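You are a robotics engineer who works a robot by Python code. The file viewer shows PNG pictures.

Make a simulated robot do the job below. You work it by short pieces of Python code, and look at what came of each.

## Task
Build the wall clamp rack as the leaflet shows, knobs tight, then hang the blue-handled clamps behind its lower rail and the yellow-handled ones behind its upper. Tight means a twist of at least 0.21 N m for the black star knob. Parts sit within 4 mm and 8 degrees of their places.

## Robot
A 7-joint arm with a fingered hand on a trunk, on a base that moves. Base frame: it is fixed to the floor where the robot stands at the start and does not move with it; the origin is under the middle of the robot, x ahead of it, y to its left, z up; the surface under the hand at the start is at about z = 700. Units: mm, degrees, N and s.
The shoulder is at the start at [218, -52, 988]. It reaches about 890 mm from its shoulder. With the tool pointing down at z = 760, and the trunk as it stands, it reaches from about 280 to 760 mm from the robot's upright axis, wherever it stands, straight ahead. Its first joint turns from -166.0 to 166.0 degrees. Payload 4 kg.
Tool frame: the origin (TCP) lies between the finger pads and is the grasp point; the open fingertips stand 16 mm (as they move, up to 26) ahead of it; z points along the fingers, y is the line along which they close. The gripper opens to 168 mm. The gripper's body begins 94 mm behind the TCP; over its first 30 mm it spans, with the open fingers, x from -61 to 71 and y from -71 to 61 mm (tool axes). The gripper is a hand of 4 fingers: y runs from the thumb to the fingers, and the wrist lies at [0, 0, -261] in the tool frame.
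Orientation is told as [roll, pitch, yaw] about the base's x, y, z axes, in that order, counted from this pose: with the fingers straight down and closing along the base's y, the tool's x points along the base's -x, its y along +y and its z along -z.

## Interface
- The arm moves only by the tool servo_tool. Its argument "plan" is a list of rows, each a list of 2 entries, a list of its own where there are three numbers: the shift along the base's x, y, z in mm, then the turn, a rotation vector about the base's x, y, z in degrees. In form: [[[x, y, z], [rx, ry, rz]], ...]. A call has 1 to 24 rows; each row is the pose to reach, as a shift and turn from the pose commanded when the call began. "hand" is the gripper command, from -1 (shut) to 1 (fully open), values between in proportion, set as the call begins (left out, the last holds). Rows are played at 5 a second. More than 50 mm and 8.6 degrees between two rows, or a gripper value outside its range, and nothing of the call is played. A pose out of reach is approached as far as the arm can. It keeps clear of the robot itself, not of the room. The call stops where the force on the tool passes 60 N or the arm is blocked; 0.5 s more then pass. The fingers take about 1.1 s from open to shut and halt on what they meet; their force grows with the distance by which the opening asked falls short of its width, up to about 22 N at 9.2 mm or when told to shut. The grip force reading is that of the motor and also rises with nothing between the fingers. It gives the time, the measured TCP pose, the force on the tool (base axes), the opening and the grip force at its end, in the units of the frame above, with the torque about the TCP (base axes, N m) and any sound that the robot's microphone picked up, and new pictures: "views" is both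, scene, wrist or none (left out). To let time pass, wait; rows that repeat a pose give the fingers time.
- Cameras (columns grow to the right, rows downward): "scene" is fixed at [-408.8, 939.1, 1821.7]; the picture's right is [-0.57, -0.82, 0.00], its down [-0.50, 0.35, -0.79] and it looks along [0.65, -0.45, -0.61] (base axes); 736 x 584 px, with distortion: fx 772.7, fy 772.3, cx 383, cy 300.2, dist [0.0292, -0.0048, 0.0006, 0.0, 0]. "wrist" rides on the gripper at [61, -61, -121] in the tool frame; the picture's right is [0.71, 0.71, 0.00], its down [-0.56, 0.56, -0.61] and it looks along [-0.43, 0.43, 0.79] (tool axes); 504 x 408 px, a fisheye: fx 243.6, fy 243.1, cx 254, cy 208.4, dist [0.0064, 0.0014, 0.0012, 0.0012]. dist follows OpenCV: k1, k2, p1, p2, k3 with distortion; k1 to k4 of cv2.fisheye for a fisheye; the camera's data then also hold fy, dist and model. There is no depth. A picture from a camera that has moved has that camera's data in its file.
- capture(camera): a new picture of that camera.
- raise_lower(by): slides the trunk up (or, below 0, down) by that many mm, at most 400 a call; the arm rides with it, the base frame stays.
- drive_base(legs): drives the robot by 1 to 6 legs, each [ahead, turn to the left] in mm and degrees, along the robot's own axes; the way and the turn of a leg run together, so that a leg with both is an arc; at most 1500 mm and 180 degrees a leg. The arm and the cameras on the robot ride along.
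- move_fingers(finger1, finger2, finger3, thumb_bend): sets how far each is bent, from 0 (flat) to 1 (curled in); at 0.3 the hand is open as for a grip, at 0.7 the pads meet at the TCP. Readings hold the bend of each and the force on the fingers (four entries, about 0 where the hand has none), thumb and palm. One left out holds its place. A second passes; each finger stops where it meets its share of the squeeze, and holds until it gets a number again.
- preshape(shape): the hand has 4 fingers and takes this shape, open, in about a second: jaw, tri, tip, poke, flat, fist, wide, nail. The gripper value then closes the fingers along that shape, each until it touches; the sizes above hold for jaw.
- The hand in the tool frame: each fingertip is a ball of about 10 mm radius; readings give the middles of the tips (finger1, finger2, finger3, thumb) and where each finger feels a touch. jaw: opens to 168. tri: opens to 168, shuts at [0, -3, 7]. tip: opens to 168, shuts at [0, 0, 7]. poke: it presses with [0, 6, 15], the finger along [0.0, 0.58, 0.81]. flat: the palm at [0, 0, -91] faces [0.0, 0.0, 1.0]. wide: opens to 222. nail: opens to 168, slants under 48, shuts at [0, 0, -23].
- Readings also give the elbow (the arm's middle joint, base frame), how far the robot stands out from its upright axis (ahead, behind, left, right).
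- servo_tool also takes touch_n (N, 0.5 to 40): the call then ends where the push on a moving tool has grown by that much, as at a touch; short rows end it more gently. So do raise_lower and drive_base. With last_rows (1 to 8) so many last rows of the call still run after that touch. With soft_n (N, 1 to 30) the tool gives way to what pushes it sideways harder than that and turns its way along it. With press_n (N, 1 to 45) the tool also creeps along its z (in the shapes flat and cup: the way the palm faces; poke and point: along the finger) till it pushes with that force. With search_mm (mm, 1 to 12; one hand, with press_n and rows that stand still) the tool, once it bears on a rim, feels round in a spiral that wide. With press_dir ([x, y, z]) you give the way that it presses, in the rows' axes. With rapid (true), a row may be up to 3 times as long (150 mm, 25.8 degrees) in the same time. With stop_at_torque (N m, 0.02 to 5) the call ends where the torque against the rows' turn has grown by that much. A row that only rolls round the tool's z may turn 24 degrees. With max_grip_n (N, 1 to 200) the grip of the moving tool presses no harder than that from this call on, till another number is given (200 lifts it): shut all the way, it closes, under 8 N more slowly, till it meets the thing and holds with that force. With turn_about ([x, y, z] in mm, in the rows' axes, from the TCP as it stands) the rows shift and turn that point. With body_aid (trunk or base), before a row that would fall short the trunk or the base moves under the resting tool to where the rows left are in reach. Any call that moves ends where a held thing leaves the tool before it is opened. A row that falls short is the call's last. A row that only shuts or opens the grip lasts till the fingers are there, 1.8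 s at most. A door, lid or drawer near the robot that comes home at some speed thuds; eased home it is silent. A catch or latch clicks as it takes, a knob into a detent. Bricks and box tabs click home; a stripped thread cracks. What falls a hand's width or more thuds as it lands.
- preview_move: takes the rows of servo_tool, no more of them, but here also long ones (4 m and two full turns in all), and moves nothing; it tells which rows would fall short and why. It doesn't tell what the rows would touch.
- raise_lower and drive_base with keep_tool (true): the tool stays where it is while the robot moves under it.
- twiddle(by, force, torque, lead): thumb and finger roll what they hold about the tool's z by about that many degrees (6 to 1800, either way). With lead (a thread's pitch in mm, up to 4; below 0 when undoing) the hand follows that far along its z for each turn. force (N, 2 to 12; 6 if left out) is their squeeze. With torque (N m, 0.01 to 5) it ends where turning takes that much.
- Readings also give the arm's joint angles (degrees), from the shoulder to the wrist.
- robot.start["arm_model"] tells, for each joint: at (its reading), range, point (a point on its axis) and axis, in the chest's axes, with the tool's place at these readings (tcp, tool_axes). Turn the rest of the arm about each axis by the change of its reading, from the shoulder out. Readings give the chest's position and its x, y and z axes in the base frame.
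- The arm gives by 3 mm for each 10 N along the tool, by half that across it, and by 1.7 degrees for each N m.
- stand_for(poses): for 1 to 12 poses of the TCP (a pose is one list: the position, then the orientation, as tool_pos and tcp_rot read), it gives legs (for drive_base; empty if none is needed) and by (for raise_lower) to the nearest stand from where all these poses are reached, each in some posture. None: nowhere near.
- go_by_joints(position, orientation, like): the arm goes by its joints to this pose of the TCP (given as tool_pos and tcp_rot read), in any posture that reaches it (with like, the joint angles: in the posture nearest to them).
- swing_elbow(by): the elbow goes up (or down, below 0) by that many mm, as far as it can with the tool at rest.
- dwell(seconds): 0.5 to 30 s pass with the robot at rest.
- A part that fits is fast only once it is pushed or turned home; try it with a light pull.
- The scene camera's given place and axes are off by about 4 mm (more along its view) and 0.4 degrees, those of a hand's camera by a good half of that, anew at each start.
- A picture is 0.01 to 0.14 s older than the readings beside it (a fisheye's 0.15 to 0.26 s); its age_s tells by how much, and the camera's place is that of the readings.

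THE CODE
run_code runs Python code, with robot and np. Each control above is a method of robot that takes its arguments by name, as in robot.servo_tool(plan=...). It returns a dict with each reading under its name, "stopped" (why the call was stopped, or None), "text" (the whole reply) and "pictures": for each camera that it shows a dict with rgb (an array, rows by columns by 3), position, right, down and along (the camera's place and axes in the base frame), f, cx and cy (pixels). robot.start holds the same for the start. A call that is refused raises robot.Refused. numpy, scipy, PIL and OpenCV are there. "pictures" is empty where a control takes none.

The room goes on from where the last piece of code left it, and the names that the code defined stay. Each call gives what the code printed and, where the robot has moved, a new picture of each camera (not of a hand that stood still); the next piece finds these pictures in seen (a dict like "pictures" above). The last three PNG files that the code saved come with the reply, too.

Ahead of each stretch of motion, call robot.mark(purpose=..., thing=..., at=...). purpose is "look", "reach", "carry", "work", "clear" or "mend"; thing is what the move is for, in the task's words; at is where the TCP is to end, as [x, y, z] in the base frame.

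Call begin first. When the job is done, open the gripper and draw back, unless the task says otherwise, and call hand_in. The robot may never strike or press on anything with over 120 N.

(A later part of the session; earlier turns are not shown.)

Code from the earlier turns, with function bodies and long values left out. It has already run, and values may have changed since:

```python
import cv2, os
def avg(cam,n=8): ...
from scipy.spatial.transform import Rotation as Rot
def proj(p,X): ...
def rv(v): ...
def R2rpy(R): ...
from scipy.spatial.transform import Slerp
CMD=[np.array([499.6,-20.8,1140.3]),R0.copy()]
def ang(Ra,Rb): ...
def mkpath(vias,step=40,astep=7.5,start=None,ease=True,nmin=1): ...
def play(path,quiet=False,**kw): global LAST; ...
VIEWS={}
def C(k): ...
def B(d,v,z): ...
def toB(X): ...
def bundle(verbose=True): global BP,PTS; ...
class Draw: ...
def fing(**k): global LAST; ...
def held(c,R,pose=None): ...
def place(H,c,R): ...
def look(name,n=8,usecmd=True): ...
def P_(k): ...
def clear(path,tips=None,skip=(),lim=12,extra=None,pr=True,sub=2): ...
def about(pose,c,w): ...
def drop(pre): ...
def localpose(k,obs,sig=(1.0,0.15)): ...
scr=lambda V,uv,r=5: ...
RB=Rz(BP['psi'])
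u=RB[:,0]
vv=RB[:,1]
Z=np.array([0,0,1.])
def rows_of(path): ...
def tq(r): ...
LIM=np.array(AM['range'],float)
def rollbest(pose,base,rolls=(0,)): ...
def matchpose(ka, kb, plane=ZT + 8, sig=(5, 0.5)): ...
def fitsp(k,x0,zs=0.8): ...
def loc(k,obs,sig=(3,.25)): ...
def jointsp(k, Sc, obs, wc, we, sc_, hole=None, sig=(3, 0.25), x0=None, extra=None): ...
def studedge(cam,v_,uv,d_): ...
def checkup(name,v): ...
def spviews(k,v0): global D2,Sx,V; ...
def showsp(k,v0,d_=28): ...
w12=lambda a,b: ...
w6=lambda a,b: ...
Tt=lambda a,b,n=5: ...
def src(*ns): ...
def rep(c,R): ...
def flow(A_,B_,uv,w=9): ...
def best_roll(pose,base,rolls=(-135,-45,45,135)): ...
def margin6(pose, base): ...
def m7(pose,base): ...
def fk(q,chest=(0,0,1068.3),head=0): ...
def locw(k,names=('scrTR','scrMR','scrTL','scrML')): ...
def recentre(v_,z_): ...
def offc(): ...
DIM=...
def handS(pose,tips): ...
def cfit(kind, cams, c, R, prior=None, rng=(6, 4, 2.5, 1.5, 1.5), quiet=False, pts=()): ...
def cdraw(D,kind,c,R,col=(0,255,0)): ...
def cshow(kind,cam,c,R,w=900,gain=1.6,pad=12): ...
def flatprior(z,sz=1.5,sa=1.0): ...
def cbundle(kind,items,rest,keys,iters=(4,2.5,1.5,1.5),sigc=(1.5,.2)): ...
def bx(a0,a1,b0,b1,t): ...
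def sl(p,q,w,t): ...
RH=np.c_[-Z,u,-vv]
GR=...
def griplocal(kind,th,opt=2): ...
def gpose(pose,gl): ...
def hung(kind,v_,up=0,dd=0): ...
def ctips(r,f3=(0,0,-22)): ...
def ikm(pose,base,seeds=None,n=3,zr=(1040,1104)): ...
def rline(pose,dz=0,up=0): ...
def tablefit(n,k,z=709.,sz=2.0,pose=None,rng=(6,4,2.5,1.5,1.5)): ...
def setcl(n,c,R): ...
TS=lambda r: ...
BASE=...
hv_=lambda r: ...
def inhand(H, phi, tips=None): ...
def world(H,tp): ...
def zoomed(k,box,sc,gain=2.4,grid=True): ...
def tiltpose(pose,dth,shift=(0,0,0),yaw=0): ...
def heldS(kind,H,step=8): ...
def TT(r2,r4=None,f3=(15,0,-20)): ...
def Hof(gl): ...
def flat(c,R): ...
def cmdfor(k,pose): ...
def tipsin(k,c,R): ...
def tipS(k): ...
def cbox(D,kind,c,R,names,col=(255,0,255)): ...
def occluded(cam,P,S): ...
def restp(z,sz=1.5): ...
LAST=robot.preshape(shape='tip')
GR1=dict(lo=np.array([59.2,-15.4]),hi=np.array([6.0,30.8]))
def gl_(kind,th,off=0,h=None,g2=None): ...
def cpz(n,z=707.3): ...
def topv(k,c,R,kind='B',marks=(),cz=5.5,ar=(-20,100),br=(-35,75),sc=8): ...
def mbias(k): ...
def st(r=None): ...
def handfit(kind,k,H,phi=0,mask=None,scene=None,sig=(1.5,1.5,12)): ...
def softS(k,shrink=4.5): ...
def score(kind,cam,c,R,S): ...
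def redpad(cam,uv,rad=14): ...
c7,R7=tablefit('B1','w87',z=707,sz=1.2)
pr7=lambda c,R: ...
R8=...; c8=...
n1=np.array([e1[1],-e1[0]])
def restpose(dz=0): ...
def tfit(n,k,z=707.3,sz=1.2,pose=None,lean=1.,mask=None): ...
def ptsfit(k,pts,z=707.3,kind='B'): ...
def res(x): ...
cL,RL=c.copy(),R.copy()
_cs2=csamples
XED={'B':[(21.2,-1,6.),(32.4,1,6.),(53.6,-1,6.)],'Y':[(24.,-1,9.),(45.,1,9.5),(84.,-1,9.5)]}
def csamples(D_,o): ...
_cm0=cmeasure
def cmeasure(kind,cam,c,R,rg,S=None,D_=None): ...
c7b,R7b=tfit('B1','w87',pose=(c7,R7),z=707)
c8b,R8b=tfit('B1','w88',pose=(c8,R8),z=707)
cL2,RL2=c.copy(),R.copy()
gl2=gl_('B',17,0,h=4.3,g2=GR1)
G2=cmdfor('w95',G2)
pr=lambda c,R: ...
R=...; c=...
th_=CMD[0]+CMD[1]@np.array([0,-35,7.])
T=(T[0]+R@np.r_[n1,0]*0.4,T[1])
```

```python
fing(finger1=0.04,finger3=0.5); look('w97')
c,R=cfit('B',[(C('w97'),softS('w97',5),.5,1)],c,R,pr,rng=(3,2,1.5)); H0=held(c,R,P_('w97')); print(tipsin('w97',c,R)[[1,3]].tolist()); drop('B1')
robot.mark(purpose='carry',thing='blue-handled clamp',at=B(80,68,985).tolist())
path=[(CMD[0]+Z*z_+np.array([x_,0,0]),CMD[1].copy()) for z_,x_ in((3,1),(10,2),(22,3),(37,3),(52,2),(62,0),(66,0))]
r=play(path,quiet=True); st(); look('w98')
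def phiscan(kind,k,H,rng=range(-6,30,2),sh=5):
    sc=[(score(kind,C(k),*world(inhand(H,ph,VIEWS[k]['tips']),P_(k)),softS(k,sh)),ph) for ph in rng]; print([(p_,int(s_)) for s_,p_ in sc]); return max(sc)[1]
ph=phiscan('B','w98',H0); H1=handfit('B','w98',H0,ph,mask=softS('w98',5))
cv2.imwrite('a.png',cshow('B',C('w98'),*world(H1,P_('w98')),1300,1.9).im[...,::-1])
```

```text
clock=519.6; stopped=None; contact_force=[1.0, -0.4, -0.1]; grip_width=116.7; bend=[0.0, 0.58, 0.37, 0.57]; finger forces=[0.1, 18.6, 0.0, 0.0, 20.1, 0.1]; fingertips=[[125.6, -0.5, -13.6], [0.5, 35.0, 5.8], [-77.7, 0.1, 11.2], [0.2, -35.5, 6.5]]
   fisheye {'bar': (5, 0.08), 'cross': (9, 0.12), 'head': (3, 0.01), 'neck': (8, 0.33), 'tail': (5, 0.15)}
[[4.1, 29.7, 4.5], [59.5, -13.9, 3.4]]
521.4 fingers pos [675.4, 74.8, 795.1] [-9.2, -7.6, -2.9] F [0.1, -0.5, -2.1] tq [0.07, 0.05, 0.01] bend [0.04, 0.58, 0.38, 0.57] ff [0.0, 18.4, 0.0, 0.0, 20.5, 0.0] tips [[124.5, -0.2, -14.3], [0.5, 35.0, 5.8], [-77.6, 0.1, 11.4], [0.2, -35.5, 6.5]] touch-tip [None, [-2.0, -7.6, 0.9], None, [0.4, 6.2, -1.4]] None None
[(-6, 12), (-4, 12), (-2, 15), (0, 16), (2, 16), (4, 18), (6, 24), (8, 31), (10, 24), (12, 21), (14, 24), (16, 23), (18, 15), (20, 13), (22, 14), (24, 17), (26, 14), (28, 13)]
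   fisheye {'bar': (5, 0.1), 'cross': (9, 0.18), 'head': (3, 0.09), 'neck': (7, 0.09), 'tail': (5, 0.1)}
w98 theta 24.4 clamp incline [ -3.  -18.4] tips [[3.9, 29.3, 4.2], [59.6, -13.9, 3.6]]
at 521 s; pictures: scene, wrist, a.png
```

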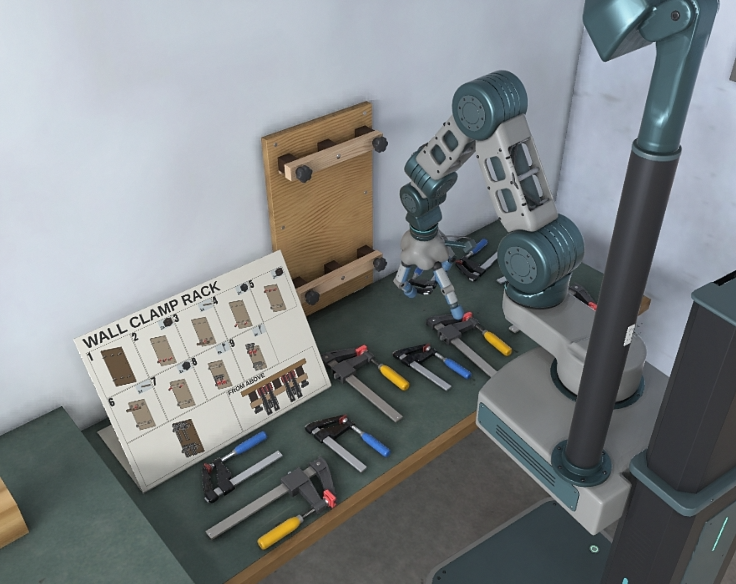

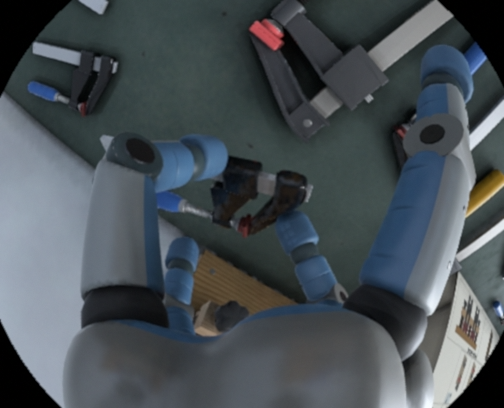

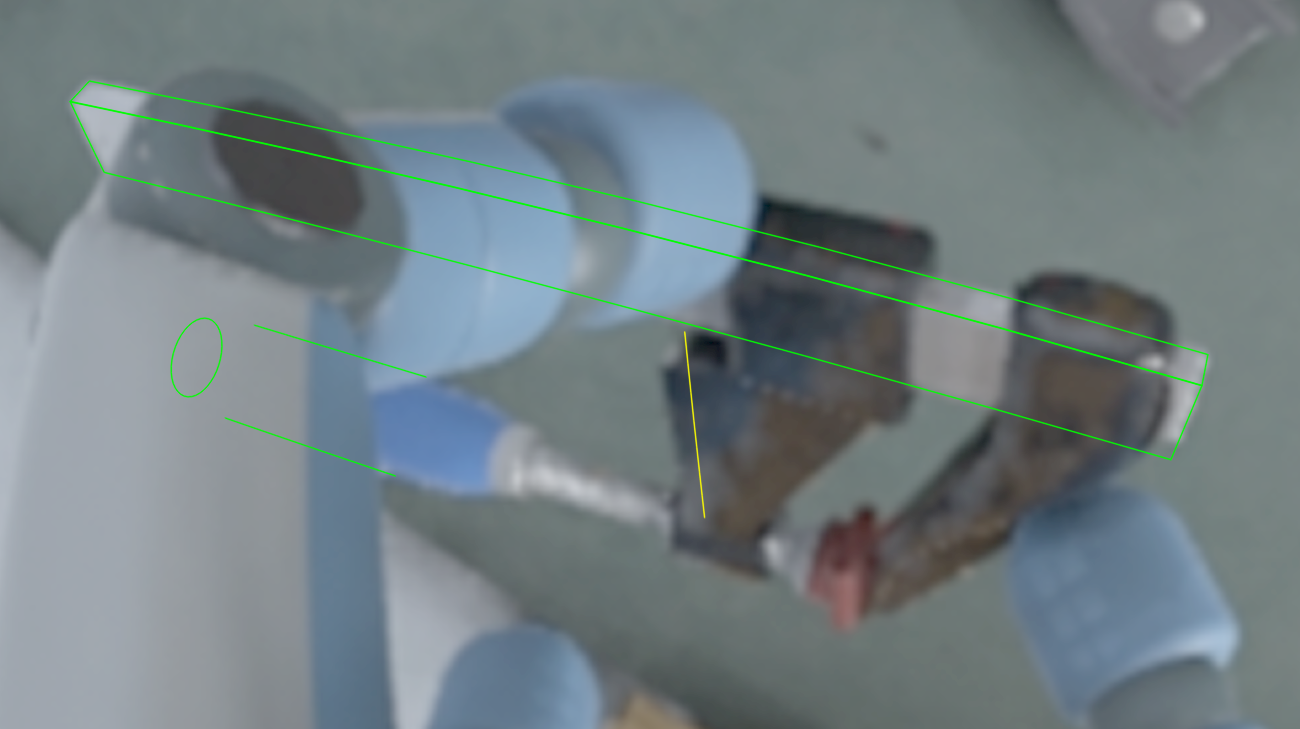

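```python
fing(finger3=0.565); st()
if LAST['finger forces'][2]<0.3 and LAST['bend'][2]<0.55: LAST=robot.dwell(seconds=0.6); st()
look('w99'); ph=phiscan('B','w99',H1,range(-2,14,1)); H2=handfit('B','w99',H1,ph,mask=softS('w99',5)); print(tipsin('w99',*world(H2,P_('w99')))[2])
```

```text
clock=522.3; stopped=None; contact_force=[-0.8, -1.1, -1.1]; grip_width=116.3; bend=[0.04, 0.58, 0.47, 0.57]; finger forces=[0.0, 18.5, 0.0, 0.0, 20.4, 0.0]; fingertips=[[124.5, -0.2, -14.3], [0.5, 35.0, 5.8], [-55.9, -0.1, 12.7], [0.2, -35.5, 6.5]]
522.3 fingers pos [675.6, 75.3, 794.9] [-9.2, -7.6, -2.9] F [-0.08, 0.05, -2.09] tq [0.02, 0.08, -0.02] bend [0.04, 0.58, 0.47, 0.57] ff [0.0, 18.5, 0.0, 0.0, 20.4, 0.0] tips [[124.5, -0.2, -14.3], [0.5, 35.0, 5.8], [-55.9, -0.1, 12.7], [0.2, -35.5, 6.5]] touch-tip [None, [-1.4, -7.8, 1.8], None, [0.2, 6.4, 0.0]] None None
522.9 fingers pos [675.6, 75.3, 794.9] [-9.2, -7.6, -2.9] F [-0.03, 0.19, -1.82] tq [0.0, 0.05, -0.02] bend [0.04, 0.58, 0.48, 0.57] ff [0.0, 18.5, 0.1, 0.0, 20.5, 0.0] tips [[124.5, -0.2, -14.3], [0.5, 35.0, 5.8], [-55.9, -0.1, 12.7], [0.2, -35.5, 6.5]] touch-tip [None, [-1.6, -6.5, 1.7], None, [1.2, 6.8, -0.5]] None None
[(-2, 23), (-1, 28), (0, 33), (1, 29), (2, 23), (3, 20), (4, 21), (5, 21), (6, 24), (7, 22), (8, 22), (9, 21), (10, 16), (11, 13), (12, 12), (13, 13)]
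   fisheye {'bar': (5, 0.11), 'cross': (9, 0.2), 'head': (3, 0.0), 'neck': (7, 0.09), 'tail': (5, 0.05)}
w99 theta 24.1 clamp incline [ -2.9 -18. ] tips [[3.9, 29.3, 4.1], [59.6, -13.9, 3.8]]
[65.1 50.2 20.9]
at 523 s; pictures: scene, wrist
```

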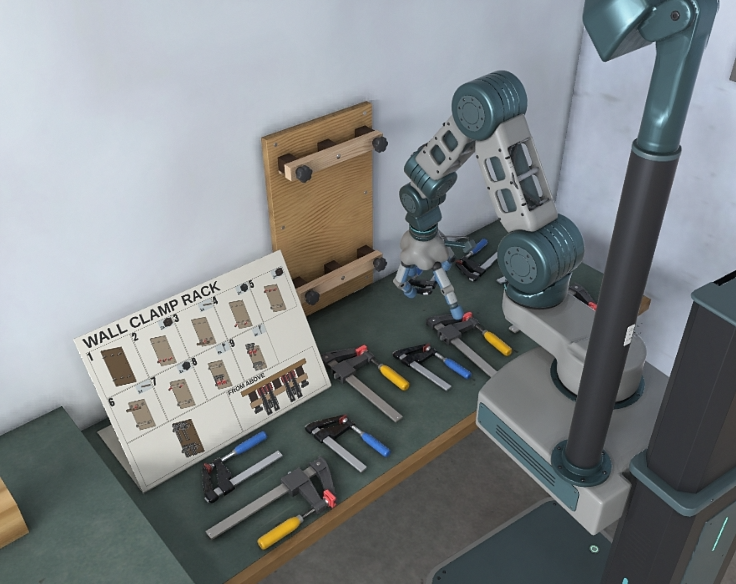

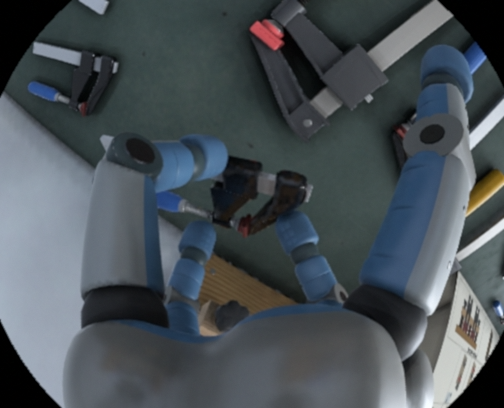

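```python
fing(finger3=0.585); st()
look('w100'); ph=phiscan('B','w100',H2,range(-2,20,2)); H2=handfit('B','w100',H2,ph,mask=softS('w100',5)); print(tipsin('w100',*world(H2,P_('w100')))[2])
```

```text
clock=523.8; stopped=None; contact_force=[0.5, 0.0, -2.4]; grip_width=116.3; bend=[0.04, 0.58, 0.54, 0.57]; finger forces=[0.0, 18.5, 0.1, 0.0, 20.5, 0.1]; fingertips=[[124.5, -0.2, -14.3], [0.5, 35.0, 5.8], [-41.7, -0.5, 10.1], [0.2, -35.5, 6.5]]
523.8 fingers pos [675.6, 75.3, 794.9] [-9.2, -7.6, -2.9] F [0.0, 0.13, -1.82] tq [0.0, 0.05, -0.01] bend [0.04, 0.58, 0.54, 0.57] ff [0.0, 18.5, 0.1, 0.0, 20.5, 0.1] tips [[124.5, -0.2, -14.3], [0.5, 35.0, 5.8], [-41.7, -0.5, 10.1], [0.2, -35.5, 6.5]] touch-tip [None, [-2.1, -6.4, 1.6], None, [1.4, 6.7, -1.1]] None None
[(-2, 23), (0, 33), (2, 23), (4, 20), (6, 24), (8, 21), (10, 16), (12, 12), (14, 14), (16, 15), (18, 14)]
   fisheye {'bar': (5, 0.14), 'cross': (9, 0.22), 'head': (3, 0.01), 'neck': (7, 0.1), 'tail': (5, 0.07)}
w100 theta 24.3 clamp incline [ -3.  -18.2] tips [[3.9, 29.4, 4.0], [59.6, -13.9, 3.7]]
[56.7 39.  17.5]
at 524 s; pictures: scene, wrist
```

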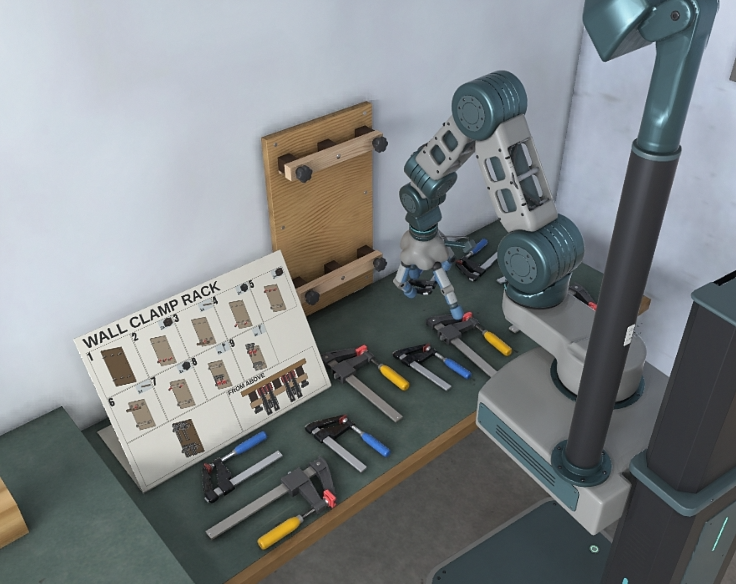

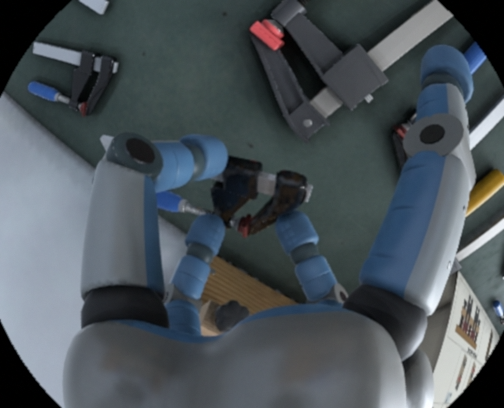

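```python
fing(finger3=0.67); st()
look('w101'); ph=phiscan('B','w101',H2,range(-2,24,2)); H2=handfit('B','w101',H2,ph,mask=softS('w101',5)); print(tipsin('w101',*world(H2,P_('w101')))[2])
```

```text
clock=524.7; stopped=None; contact_force=[-0.1, -0.4, -2.1]; grip_width=116.3; bend=[0.04, 0.58, 0.62, 0.57]; finger forces=[0.1, 18.5, 0.8, 0.1, 20.9, 0.1]; fingertips=[[124.5, -0.2, -14.3], [0.5, 35.0, 5.8], [-26.3, 0.2, 9.4], [0.2, -35.5, 6.5]]
524.7 fingers pos [675.6, 75.3, 794.9] [-9.2, -7.6, -2.9] F [0.03, -0.07, -1.56] tq [0.02, 0.07, 0.0] bend [0.04, 0.58, 0.62, 0.57] ff [0.1, 18.5, 0.8, 0.1, 20.9, 0.1] tips [[124.5, -0.2, -14.3], [0.5, 35.0, 5.8], [-26.3, 0.2, 9.4], [0.2, -35.5, 6.5]] touch-tip [None, [-1.8, -6.4, 1.3], [-0.4, 4.5, 9.5], [-0.3, 4.9, 0.5]] None None
[(-2, 23), (0, 33), (2, 23), (4, 20), (6, 23), (8, 21), (10, 16), (12, 12), (14, 13), (16, 15), (18, 15), (20, 12), (22, 10)]
   fisheye {'bar': (5, 0.15), 'cross': (9, 0.2), 'head': (3, 0.1), 'neck': (7, 0.1), 'tail': (5, 0.08)}
w101 theta 24.3 clamp incline [ -3.  -18.2] tips [[4.0, 29.4, 4.0], [59.7, -13.9, 3.7]]
[47.3 28.2 11.8]
at 525 s; pictures: scene, wrist
```

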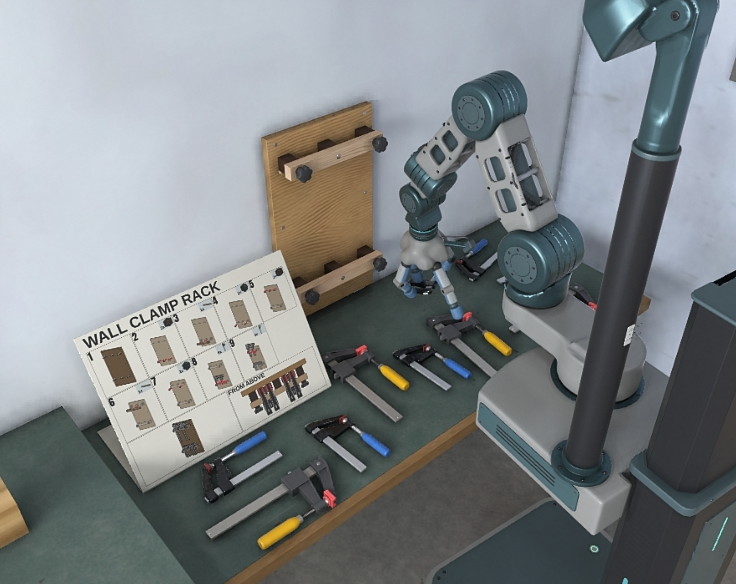

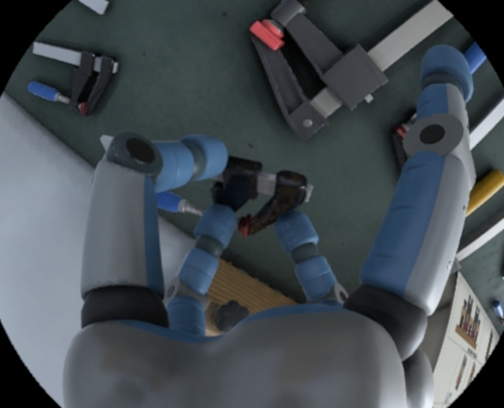

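```python
def hungp(kind,v_,up=0,dd=0,roll=0,yaw=0):
    g=GR[kind]; c,R=hung(kind,v_,up,dd); piv=c+R@np.array([g['ar'],30.,0]); Q=rv(Z*yaw)@rv(u*roll); return piv+Q@(c-piv),Q@R
for sg in(1,-1): print(sg,toB(place(H2,*hungp('B',68,0,0,3*sg,0))[0]+place(H2,*hungp('B',68,0,0,3*sg,0))[1]@[0,0,-261.]),toB(place(H2,*hungp('B',68,0,0,0,3*sg))[0]+place(H2,*hungp('B',68,0,0,0,3*sg))[1]@[0,0,-261.]))
q0=np.array(LAST['joint angles']); tips=LAST['fingertips']
for roll,yaw in((0,0),(-3,0),(-3,-3),(-4,-4)):
    A=place(H2,*hungp('B',68,110,0,roll,yaw)); E=place(H2,*hungp('B',68,0,0,roll,yaw))
    print(roll,yaw,ikm(A,BASE,seeds=[q0],n=3),ikm(E,BASE,seeds=[q0],n=3),{k:v[:2] for k,v in clear([A,E],tips,lim=14,pr=False,sub=8).items()})
print(LIM.T)
```

```text
1 [ 149.97 -184.49  923.62] [ 136.87 -184.81  936.71]
-1 [ 149.97 -173.89  949.53] [ 162.78 -173.56  936.71]
0 0 (16, array([ 57.57, -61.01,  50.38,  81.45, -68.  ,   0.52,  -4.05])) (15, array([ 53.32, -55.82,  65.78,  80.61, -69.07,  -4.17, -17.86])) {'S1': (7.8, 'f3k'), 'RL': (4.6, 'f3k')}
-3 0 (18, array([ 53.12, -56.57,  48.99,  86.8 , -65.86,   0.9 ,  -8.67])) (13, array([ 24.98, -18.53,  59.33, 101.68, -71.08,  -0.46, -35.19])) {'S1': (10.6, 'f3d'), 'RL': (6.4, 'f3d'), 'NLL': (13.9, 'f4t')}
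-3 -3 (14, array([ 24.14, -17.91,  44.49, 111.01, -69.79,  -1.43, -29.  ])) (15, array([ 29.01, -24.99,  57.44, 104.46, -69.3 ,  -5.61, -34.28])) {'S1': (12.3, 'f3d'), 'RL': (6.4, 'f3d'), 'NLL': (12.3, 'f4t')}
-4 -4 (20, array([ 41.18, -42.86,  39.58, 103.48, -63.77,  -3.16, -14.85])) (16, array([ 28.57, -25.05,  53.53, 107.58, -67.78,  -6.38, -33.24])) {'S1': (13.7, 'f3d'), 'RL': (6.7, 'f3d'), 'NLL': (11.8, 'f4t')}
[[-108. -135.  -84.    2.  -84. -115. -172.]
 [ 108.  135.  118.  147.   84.  115.  172.]]
at 525 s; pictures: none, as the robot has not moved
```

```python
def slerpR(Ra,Rb,t): return Slerp([0,1],Rot.from_matrix([Ra,Rb]))(t).as_matrix()
A=place(H2,*hungp('B',66,112,3,-3,-3)); E=place(H2,*hungp('B',68,0,0,-3,-3))
print(toB(A[0]),ang(CMD[1],A[1]))
v1=(B(150,-95,915),slerpR(CMD[1],A[1],.45)); v2=(A[0]-u*38-vv*28+Z*2,slerpR(CMD[1],A[1],.92))
path=mkpath([v1,v2,A],step=30,astep=6); print(len(path))
clear(path,extra=heldS('B',H2),lim=25)
pv=robot.preview_move(plan=rows_of(path+mkpath([E],start=A,step=45,ease=False))); print(pv['text'][:600])
```

```text
[ 69.66  59.5  982.17] 93.78911622001492
17
clear {'NLR': (1.6, 'held', np.float64(9.5)), 'RL': (14.9, 'held', 15), 'studLR': (19.4, 'held', np.float64(9.5)), 'board': (8.3, 'held', 16), 'S3': (22.4, 'held', 16)}
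every row is in reach
fingertips at the last pose, as now bent (base frame): [[651.0, 325.0, 942.0], [771.0, 297.0, 896.0], [769.0, 286.0, 853.0], [728.0, 291.0, 841.0]]
at 525 s; pictures: scene, wrist
```

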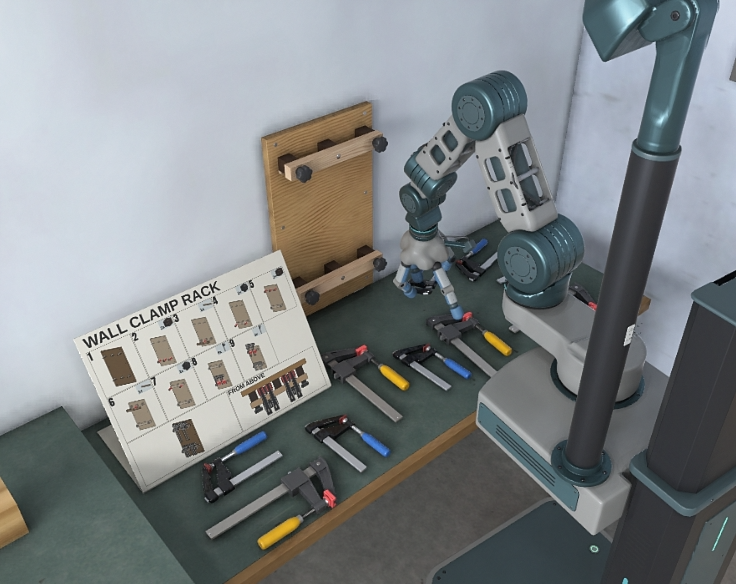

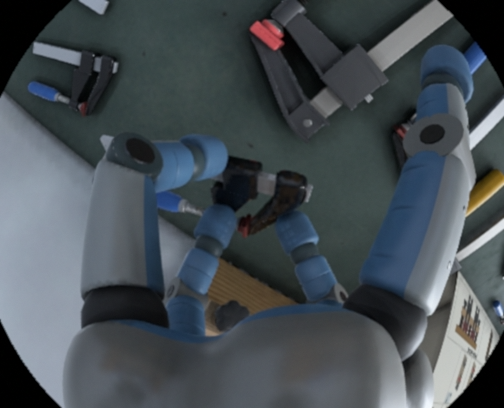

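```python
A=place(H2,*hungp('B',66,113,10,-3,-3))
v1=(B(172,-85,935),slerpR(CMD[1],A[1],.47)); v2=(A[0]-u*40-vv*26+Z*3,slerpR(CMD[1],A[1],.93))
path=mkpath([v1,v2,A],step=28,astep=5.5); path+=[path[-1]]*2; print(len(path))
o=clear(path,extra=heldS('B',H2),lim=25)
assert min(x[0] for x in o.values())>12
robot.mark(purpose='carry',thing='blue-handled clamp',at=E[0].tolist())
r=play(path); st(); look('w102'); ps=avg('scene',8)
ph=phiscan('B','w102',H2,range(-12,8,1)); H3=handfit('B','w102',H2,ph,mask=softS('w102',5))
cv2.imwrite('a.png',zoomed('w102',(0,0,504,408),3.5,1.6).im[...,::-1])
D=Draw(C(ps),(270,130,430,330),7,1.2); cdraw(D,'B',*world(H3,P_('w102'))); cv2.imwrite('b.png',D.im[...,::-1])
print({n:proj(C('w102'),PTS[n])[0].round() for n in PTS})
```

```text
21
clear {'NLR': (21.9, 'held', 11), 'RL': (15.4, 'held', np.float64(17.5)), 'board': (15.3, 'held', 20), 'S3': (23.1, 'held', 18)}
clock=529.3; stopped=None; tool_pos=[738.0, 284.8, 982.7]; tcp_rot=[68.5, 32.5, -28.5]; contact_force=[-0.1, 0.1, -2.0]; wrist_torque=[-0.03, 0.06, 0.02]; grip_width=116.5; gripper_force=21.7; bend=[0.04, 0.58, 0.64, 0.57]; finger forces=[0.0, 18.0, 2.7, 0.0, 22.2, 0.0]; fingertips=[[124.5, -0.2, -14.3], [0.6, 34.0, 6.0], [-19.8, -0.2, 8.8], [0.2, -35.5, 6.5]]; joint angles=[6.0, 10.5, 35.9, 118.8, -73.6, 7.6, -31.5]
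  err [ 0.98 -1.13 -0.47] [-0.37 -0.17 -0.31]
529.3 fingers pos [738.0, 284.8, 982.7] [68.5, 32.5, -28.5] F [0.3, 0.05, -1.69] tq [-0.03, 0.06, 0.02] bend [0.04, 0.58, 0.64, 0.57] ff [0.0, 18.0, 2.7, 0.0, 22.2, 0.0] tips [[124.5, -0.2, -14.3], [0.6, 34.0, 6.0], [-19.8, -0.2, 8.8], [0.2, -35.5, 6.5]] touch-tip [None, [-1.6, -5.6, 1.7], [0.2, 3.9, 10.1], [-0.3, 4.5, 1.7]] None None
[(-12, 9), (-11, 11), (-10, 14), (-9, 15), (-8, 16), (-7, 17), (-6, 17), (-5, 15), (-4, 13), (-3, 13), (-2, 13), (-1, 12), (0, 14), (1, 17), (2, 19), (3, 19), (4, 18), (5, 19), (6, 15), (7, 22)]
   fisheye {'bar': (13, 0.19), 'cross': (9, 0.51), 'handle': (1, 0.01), 'neck': (3, 0.06), 'tail': (5, 0.21)}
w102 theta 31.9 clamp incline [-57.3  -0.5] tips [[3.8, 28.0, 4.4], [59.1, -14.1, 4.5]]
{'tLR': array([ -5., 298.]), 'bLR': array([ 42., 313.]), 'tLM': array([ 56., 210.]), 'bLM': array([ 84., 234.]), 'tLL': array([112., 126.]), 'bLL': array([131., 166.]), 'tUR': array([374., 486.]), 'bUR': array([339., 452.]), 'tUM': array([408., 351.]), 'bUM': array([373., 351.]), 'tUL': array([428., 227.]), 'bUL': array([390., 255.]), 'scrBR': array([  1., 286.]), 'scrBL': array([ 96., 143.]), 'scrMR': array([161., 417.]), 'scrML': array([258., 195.]), 'scrTR': array([373., 470.]), 'scrTL': array([421., 252.]), 'rivC': array([-193.,  204.]), 'rivR': array([-546.,  605.]), 'corner': array([-75., 521.]), 'leafBR': array([ 51., -13.]), 'barB1b': array([-118.,  405.]), 'boardBR': array([-13., 290.]), 'leafBL': array([221., -49.]), 'st1': array([-293.,  314.]), 'st2': array([-139.,  260.]), 'st3': array([-206.,  384.]), 'rivL': array([50., 46.]), 'eLL': array([122., 147.]), 'eLM': array([ 67., 220.]), 'eLR': array([ 20., 307.]), 'cLL': array([138., 141.]), 'cLM': array([ 83., 213.]), 'cLR': array([ 21., 327.]), 'rLL':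 array([115., 133.]), 'eUL': array([408., 243.]), 'eUM': array([393., 351.]), 'eUR': array([354., 468.]), 'hLM': array([ 55., 209.])}
at 529 s; pictures: scene, wrist, a.png, b.png
```

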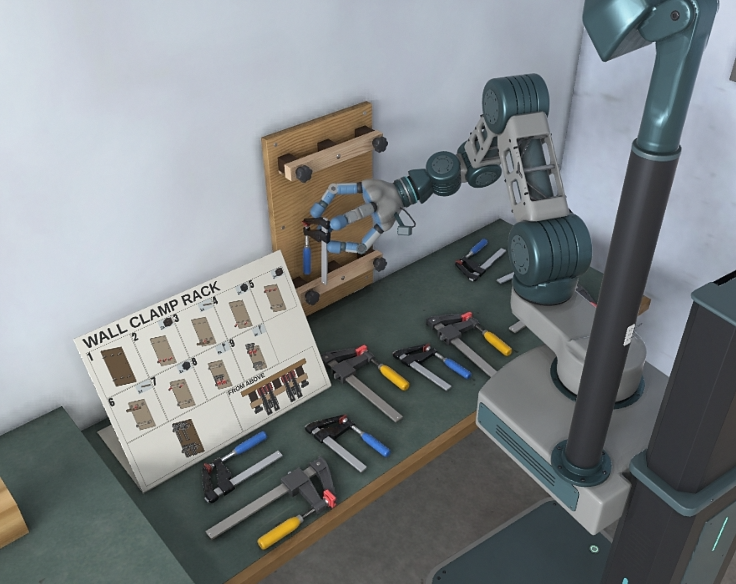

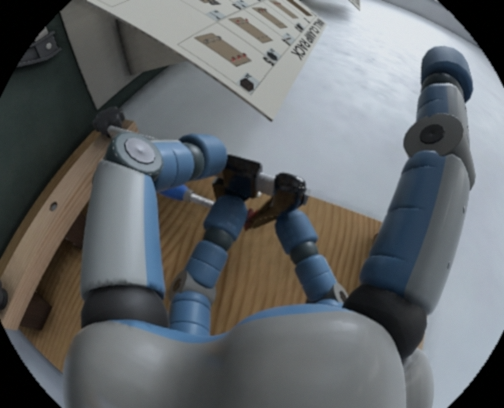

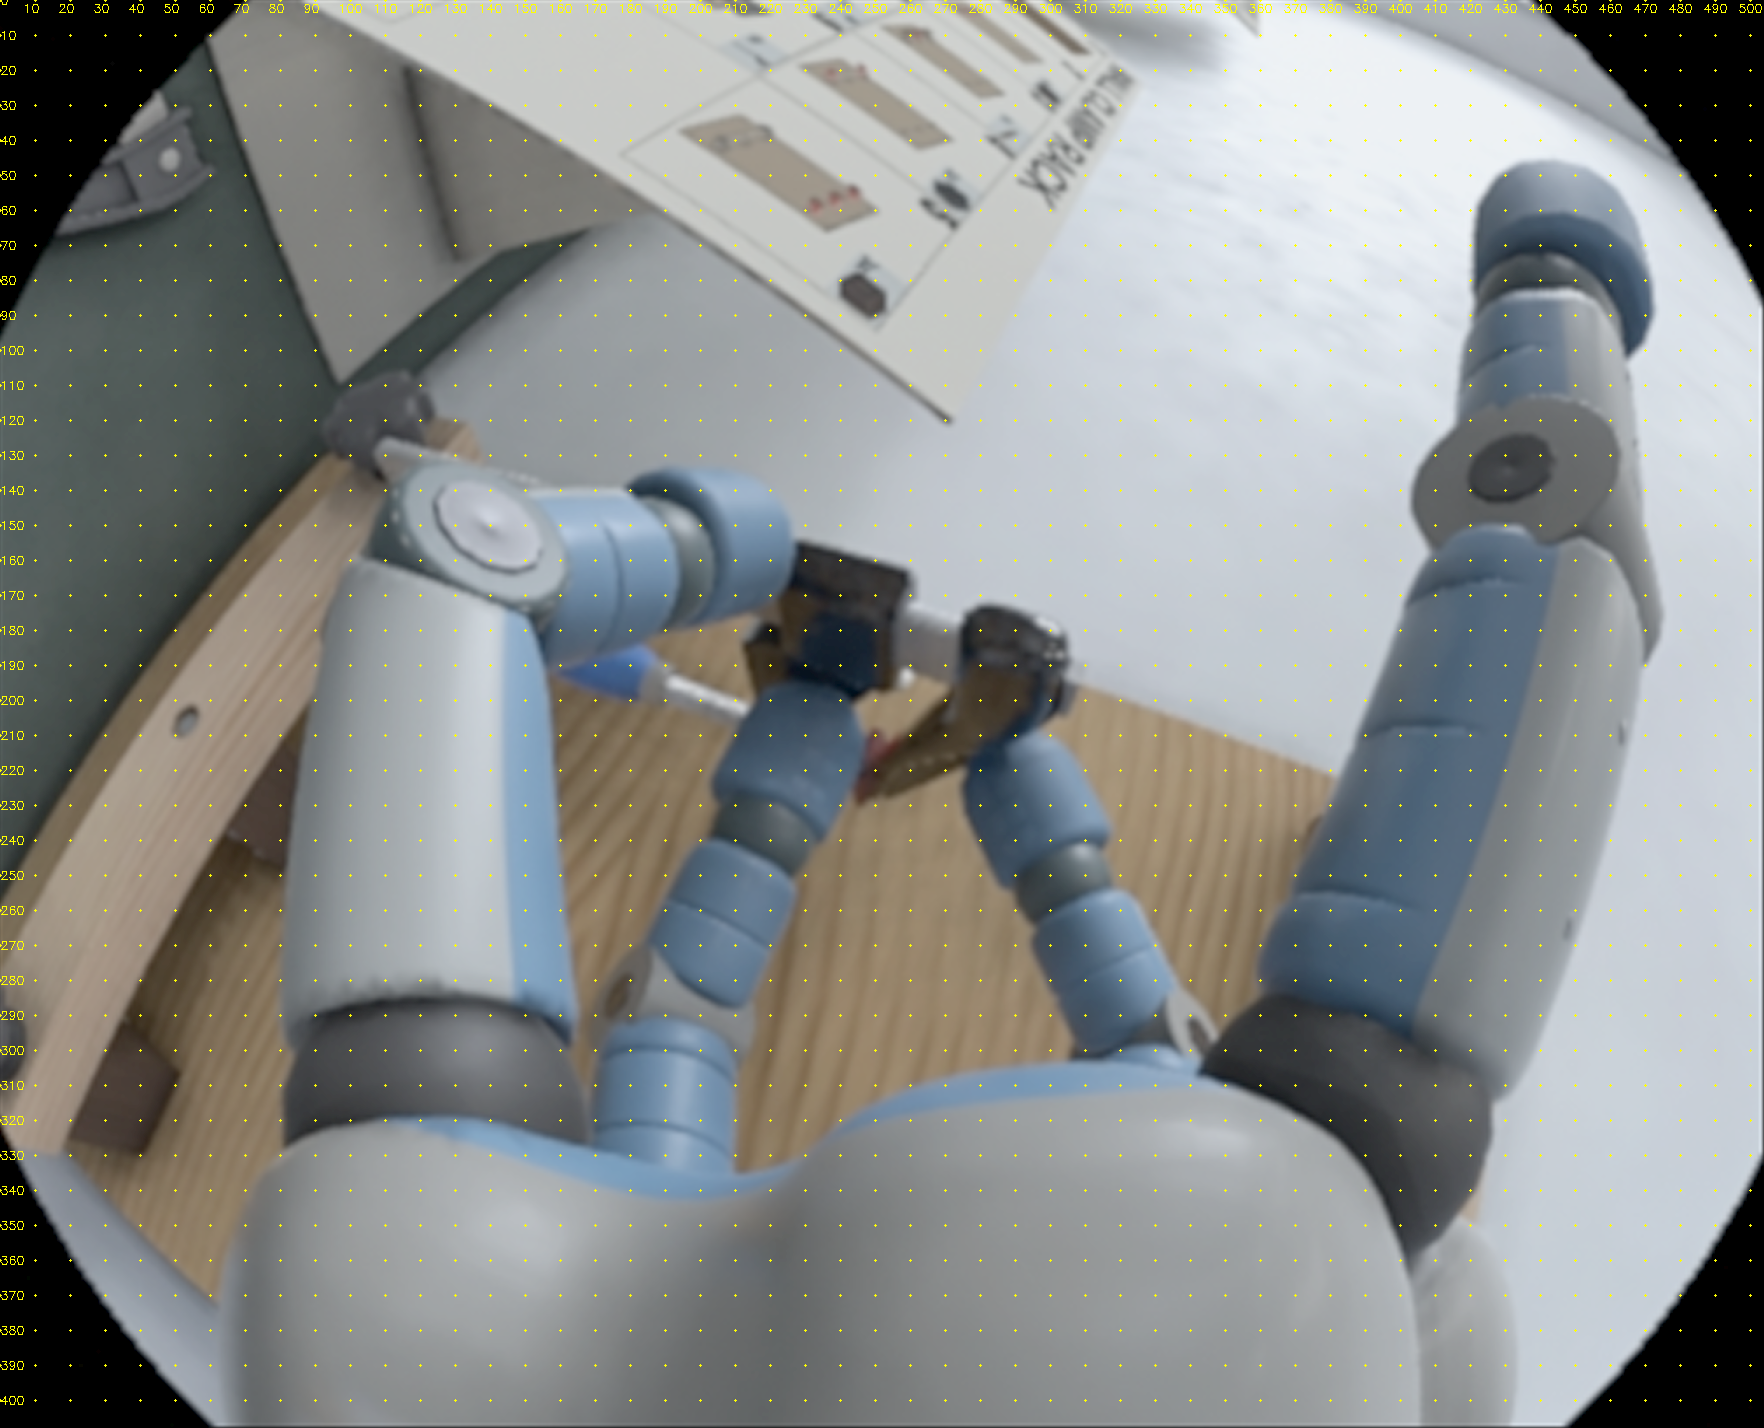

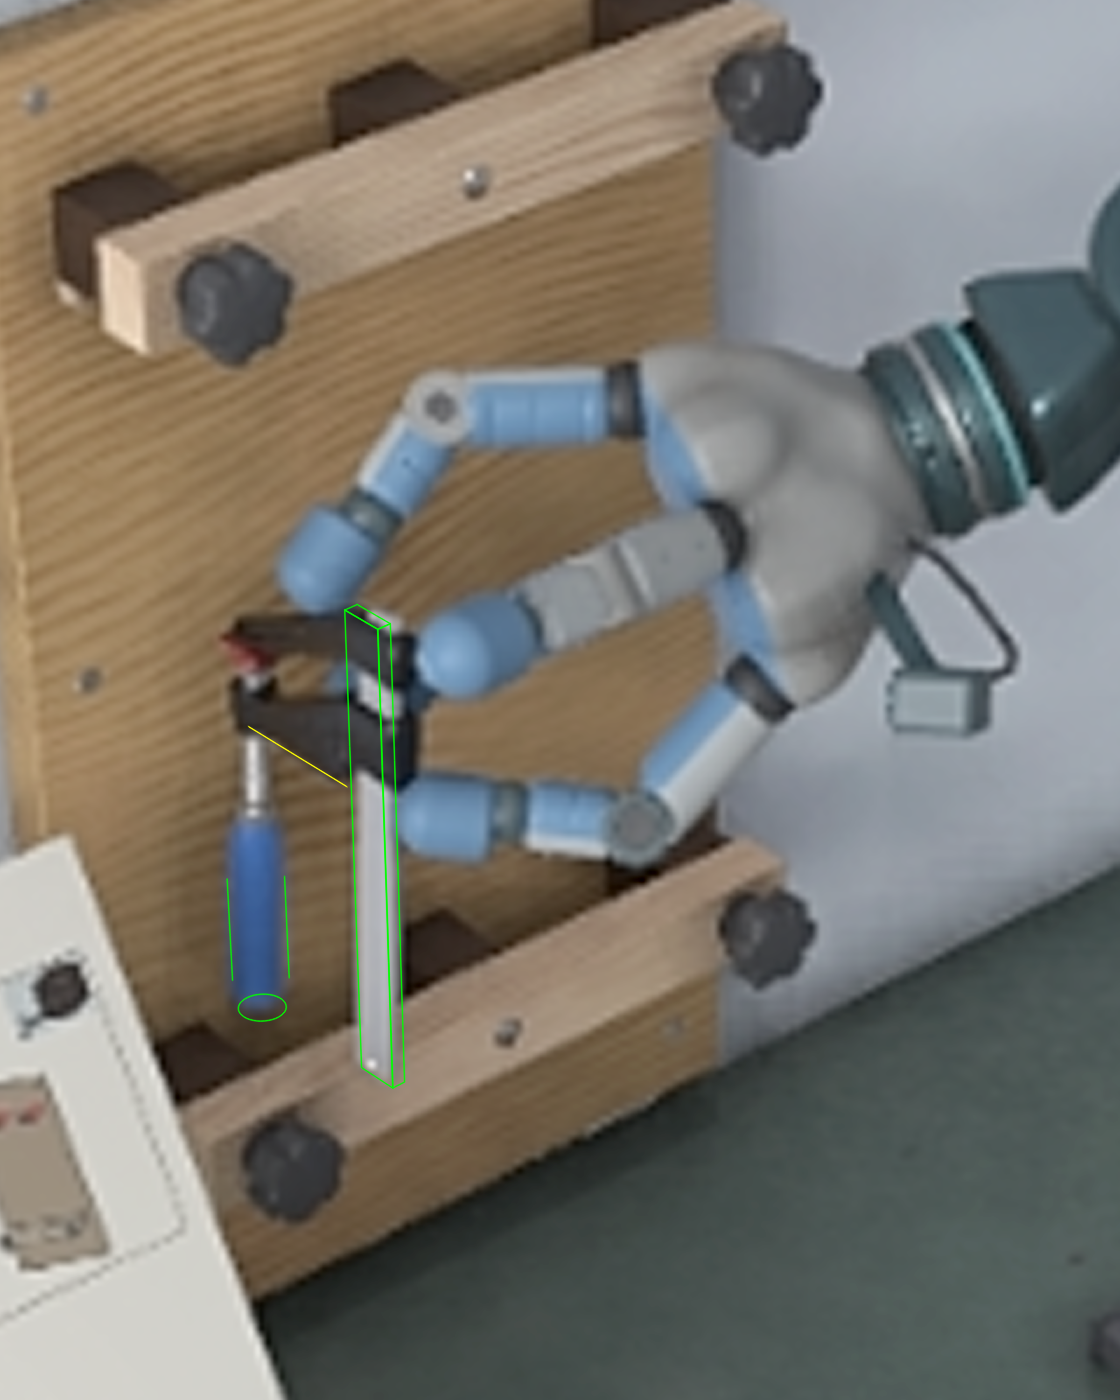

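```python
print(toB(PTS['hLM']),toB(PTS['tLM']),toB(PTS['scrML']),toB(PTS['scrBR']))
ims=[zoomed('w102',b_,10,1.6).im for b_ in((30,185,80,235),(10,285,60,335),(85,100,135,150))]; cv2.imwrite('a.png',np.hstack(ims)[...,::-1])
cs=C(ps); print({n:(np.array(scr(ps,proj(cs,PTS[n])[0],2.5))-proj(cs,PTS[n])[0]).round(2).tolist() for n in('scrML','scrTL','scrTR')})
def rep(kind,c,R,tag=''):
    D_=DIM[kind]; g=GR[kind]; Q=RH.T@R
    print(tag,'bar@rail',toB(c+R@np.array([g['ar'],0,0])).round(1),'handle end',toB(c+R@np.array([D_['he'],D_['hb'],0])).round(1),'pad',toB(c+R@np.array([40,D_['hb'],0])).round(1),'rot about u,v,z',np.degrees(Rot.from_matrix(R@RH.T).as_rotvec())@np.c_[u,vv,Z])
rep('B',*world(H3,P_('w102')),'wrist')
c,R=world(H3,P_('w102'))
pr=lambda c_,R_:np.r_[(c_-c)/2,np.degrees(Rot.from_matrix(R_@R.T).as_rotvec())/1.]
cS,RS=cfit('B',[(cs,None,.35,.5)],c,R,pr,rng=(3,2.5,2.5)); rep('B',cS,RS,'scene')
```

```text
[ 52.     0.   821.46] [ 50.63  -0.   821.46] [  1.   109.95 971.21] [   1.   -109.95  741.23]
{'scrML': [0.21, -0.02], 'scrTL': [0.13, 0.03], 'scrTR': [0.12, 0.1]}
wrist bar@rail [ 81.5  68.3 948.4] handle end [ 25.4  73.5 850. ] pad [ 24.2  70.4 972.4] rot about u,v,z [1.5  0.51 2.73]
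   radial {'bar': (30, 0.06), 'cross': (5, 0.64), 'handle': (18, 0.15), 'head': (3, 0.2), 'hend': (3, 0.08), 'neck': (8, 0.15), 'tail': (5, 0.11)}
scene bar@rail [ 80.6  66.  948.4] handle end [ 21.   72.5 852.2] pad [ 24.3  67.2 974.5] rot about u,v,z [ 2.45 -1.6   2.33]
at 529 s; pictures: a.png
```

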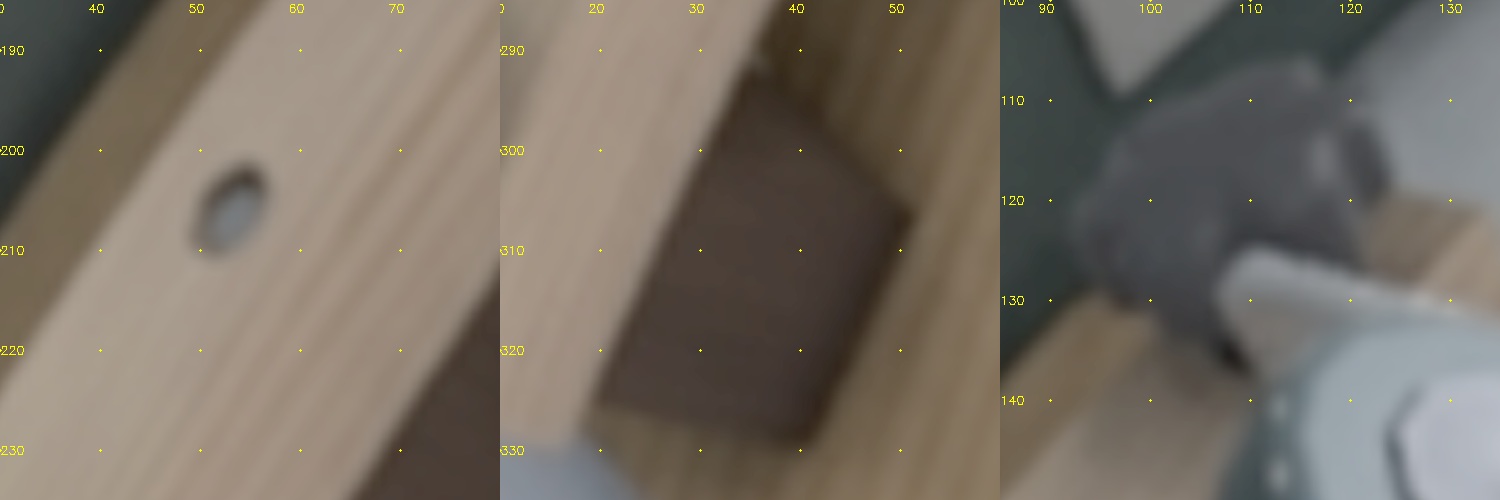

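```python
zl=GR['B']['z']
PTS['sRa']=B(0,-94.7+13.5,zl+13.5); PTS['sRb']=B(0,-94.7-13.5,zl+13.5)
print(proj(C('w102'),[PTS['sRa'],PTS['sRb']]))
tp=localpose('w102',{'hLM':np.array([53.3,205.8])},(3,.25)); print(proj(C('w102'),[PTS['sRa'],PTS['sRb']]),RB.T@(tp[0]-CMD[0]))
def bothfit(kind,k,ps,H,sh=5,ssig=.45):
    tp=P_(k); t=VIEWS[k]['tips']; m=tp[0]+tp[1]@((t[1]+t[3])/2); c0,R0=world(H,tp); ml=R0.T@(m-c0)
    def pr(c,R):
        w=tp[1].T@np.degrees(Rot.from_matrix(R@R0.T).as_rotvec()); return np.r_[(c+R@ml-m)/1.5,w/[1.5,6,1.5]]
    c,R=cfit(kind,[(C(k),softS(k,sh),.8,1),(C(ps),None,ssig,.6)],c0,R0,pr,rng=(4,3,2,2)); rep(kind,c,R,'both'); return c,R
rep('B',*world(H3,P_('w102')),'wrist')
cB,RB_=bothfit('B','w102',ps,H3); H3b=held(cB,RB_,P_('w102')); print(tipsin('w102',cB,RB_)[[1,3]].tolist())
D=Draw(cs,(290,205,350,295),14,1.2); cdraw(D,'B',cB,RB_); cv2.imwrite('b.png',D.im[...,::-1])
cv2.imwrite('a.png',cshow('B',C('w102'),cB,RB_,1300,1.7).im[...,::-1])
```

```text
[[ 54.82 308.88]
 [ 44.6  331.69]]
local [ 2.08 -0.83  1.45 -0.01 -0.07 -0.02] [0.06 0.09]
[[ 52.92 306.52]
 [ 42.59 329.44]] [ 3.13 -2.94  2.02]
wrist bar@rail [ 79.4  67.1 950. ] handle end [ 23.2  72.4 851.6] pad [ 22.1  69.2 974.1] rot about u,v,z [1.48 0.44 2.71]
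   fisheye {'bar': (13, 0.15), 'cross': (9, 0.29), 'handle': (1, 0.04), 'neck': (4, 0.11), 'tail': (5, 0.88)}
   radial {'bar': (29, 0.09), 'cross': (8, 0.64), 'handle': (18, 0.18), 'head': (3, 0.81), 'hend': (3, 0.18), 'neck': (9, 0.19), 'tail': (5, 0.41)}
both bar@rail [ 80.9  66.1 950.3] handle end [ 22.2  73.1 853.4] pad [ 24.2  67.8 975.8] rot about u,v,z [ 2.46 -1.    2.87]
[[4.8, 31.1, 2.5], [59.0, -12.5, 3.3]]
at 529 s; pictures: b.png, a.png
```

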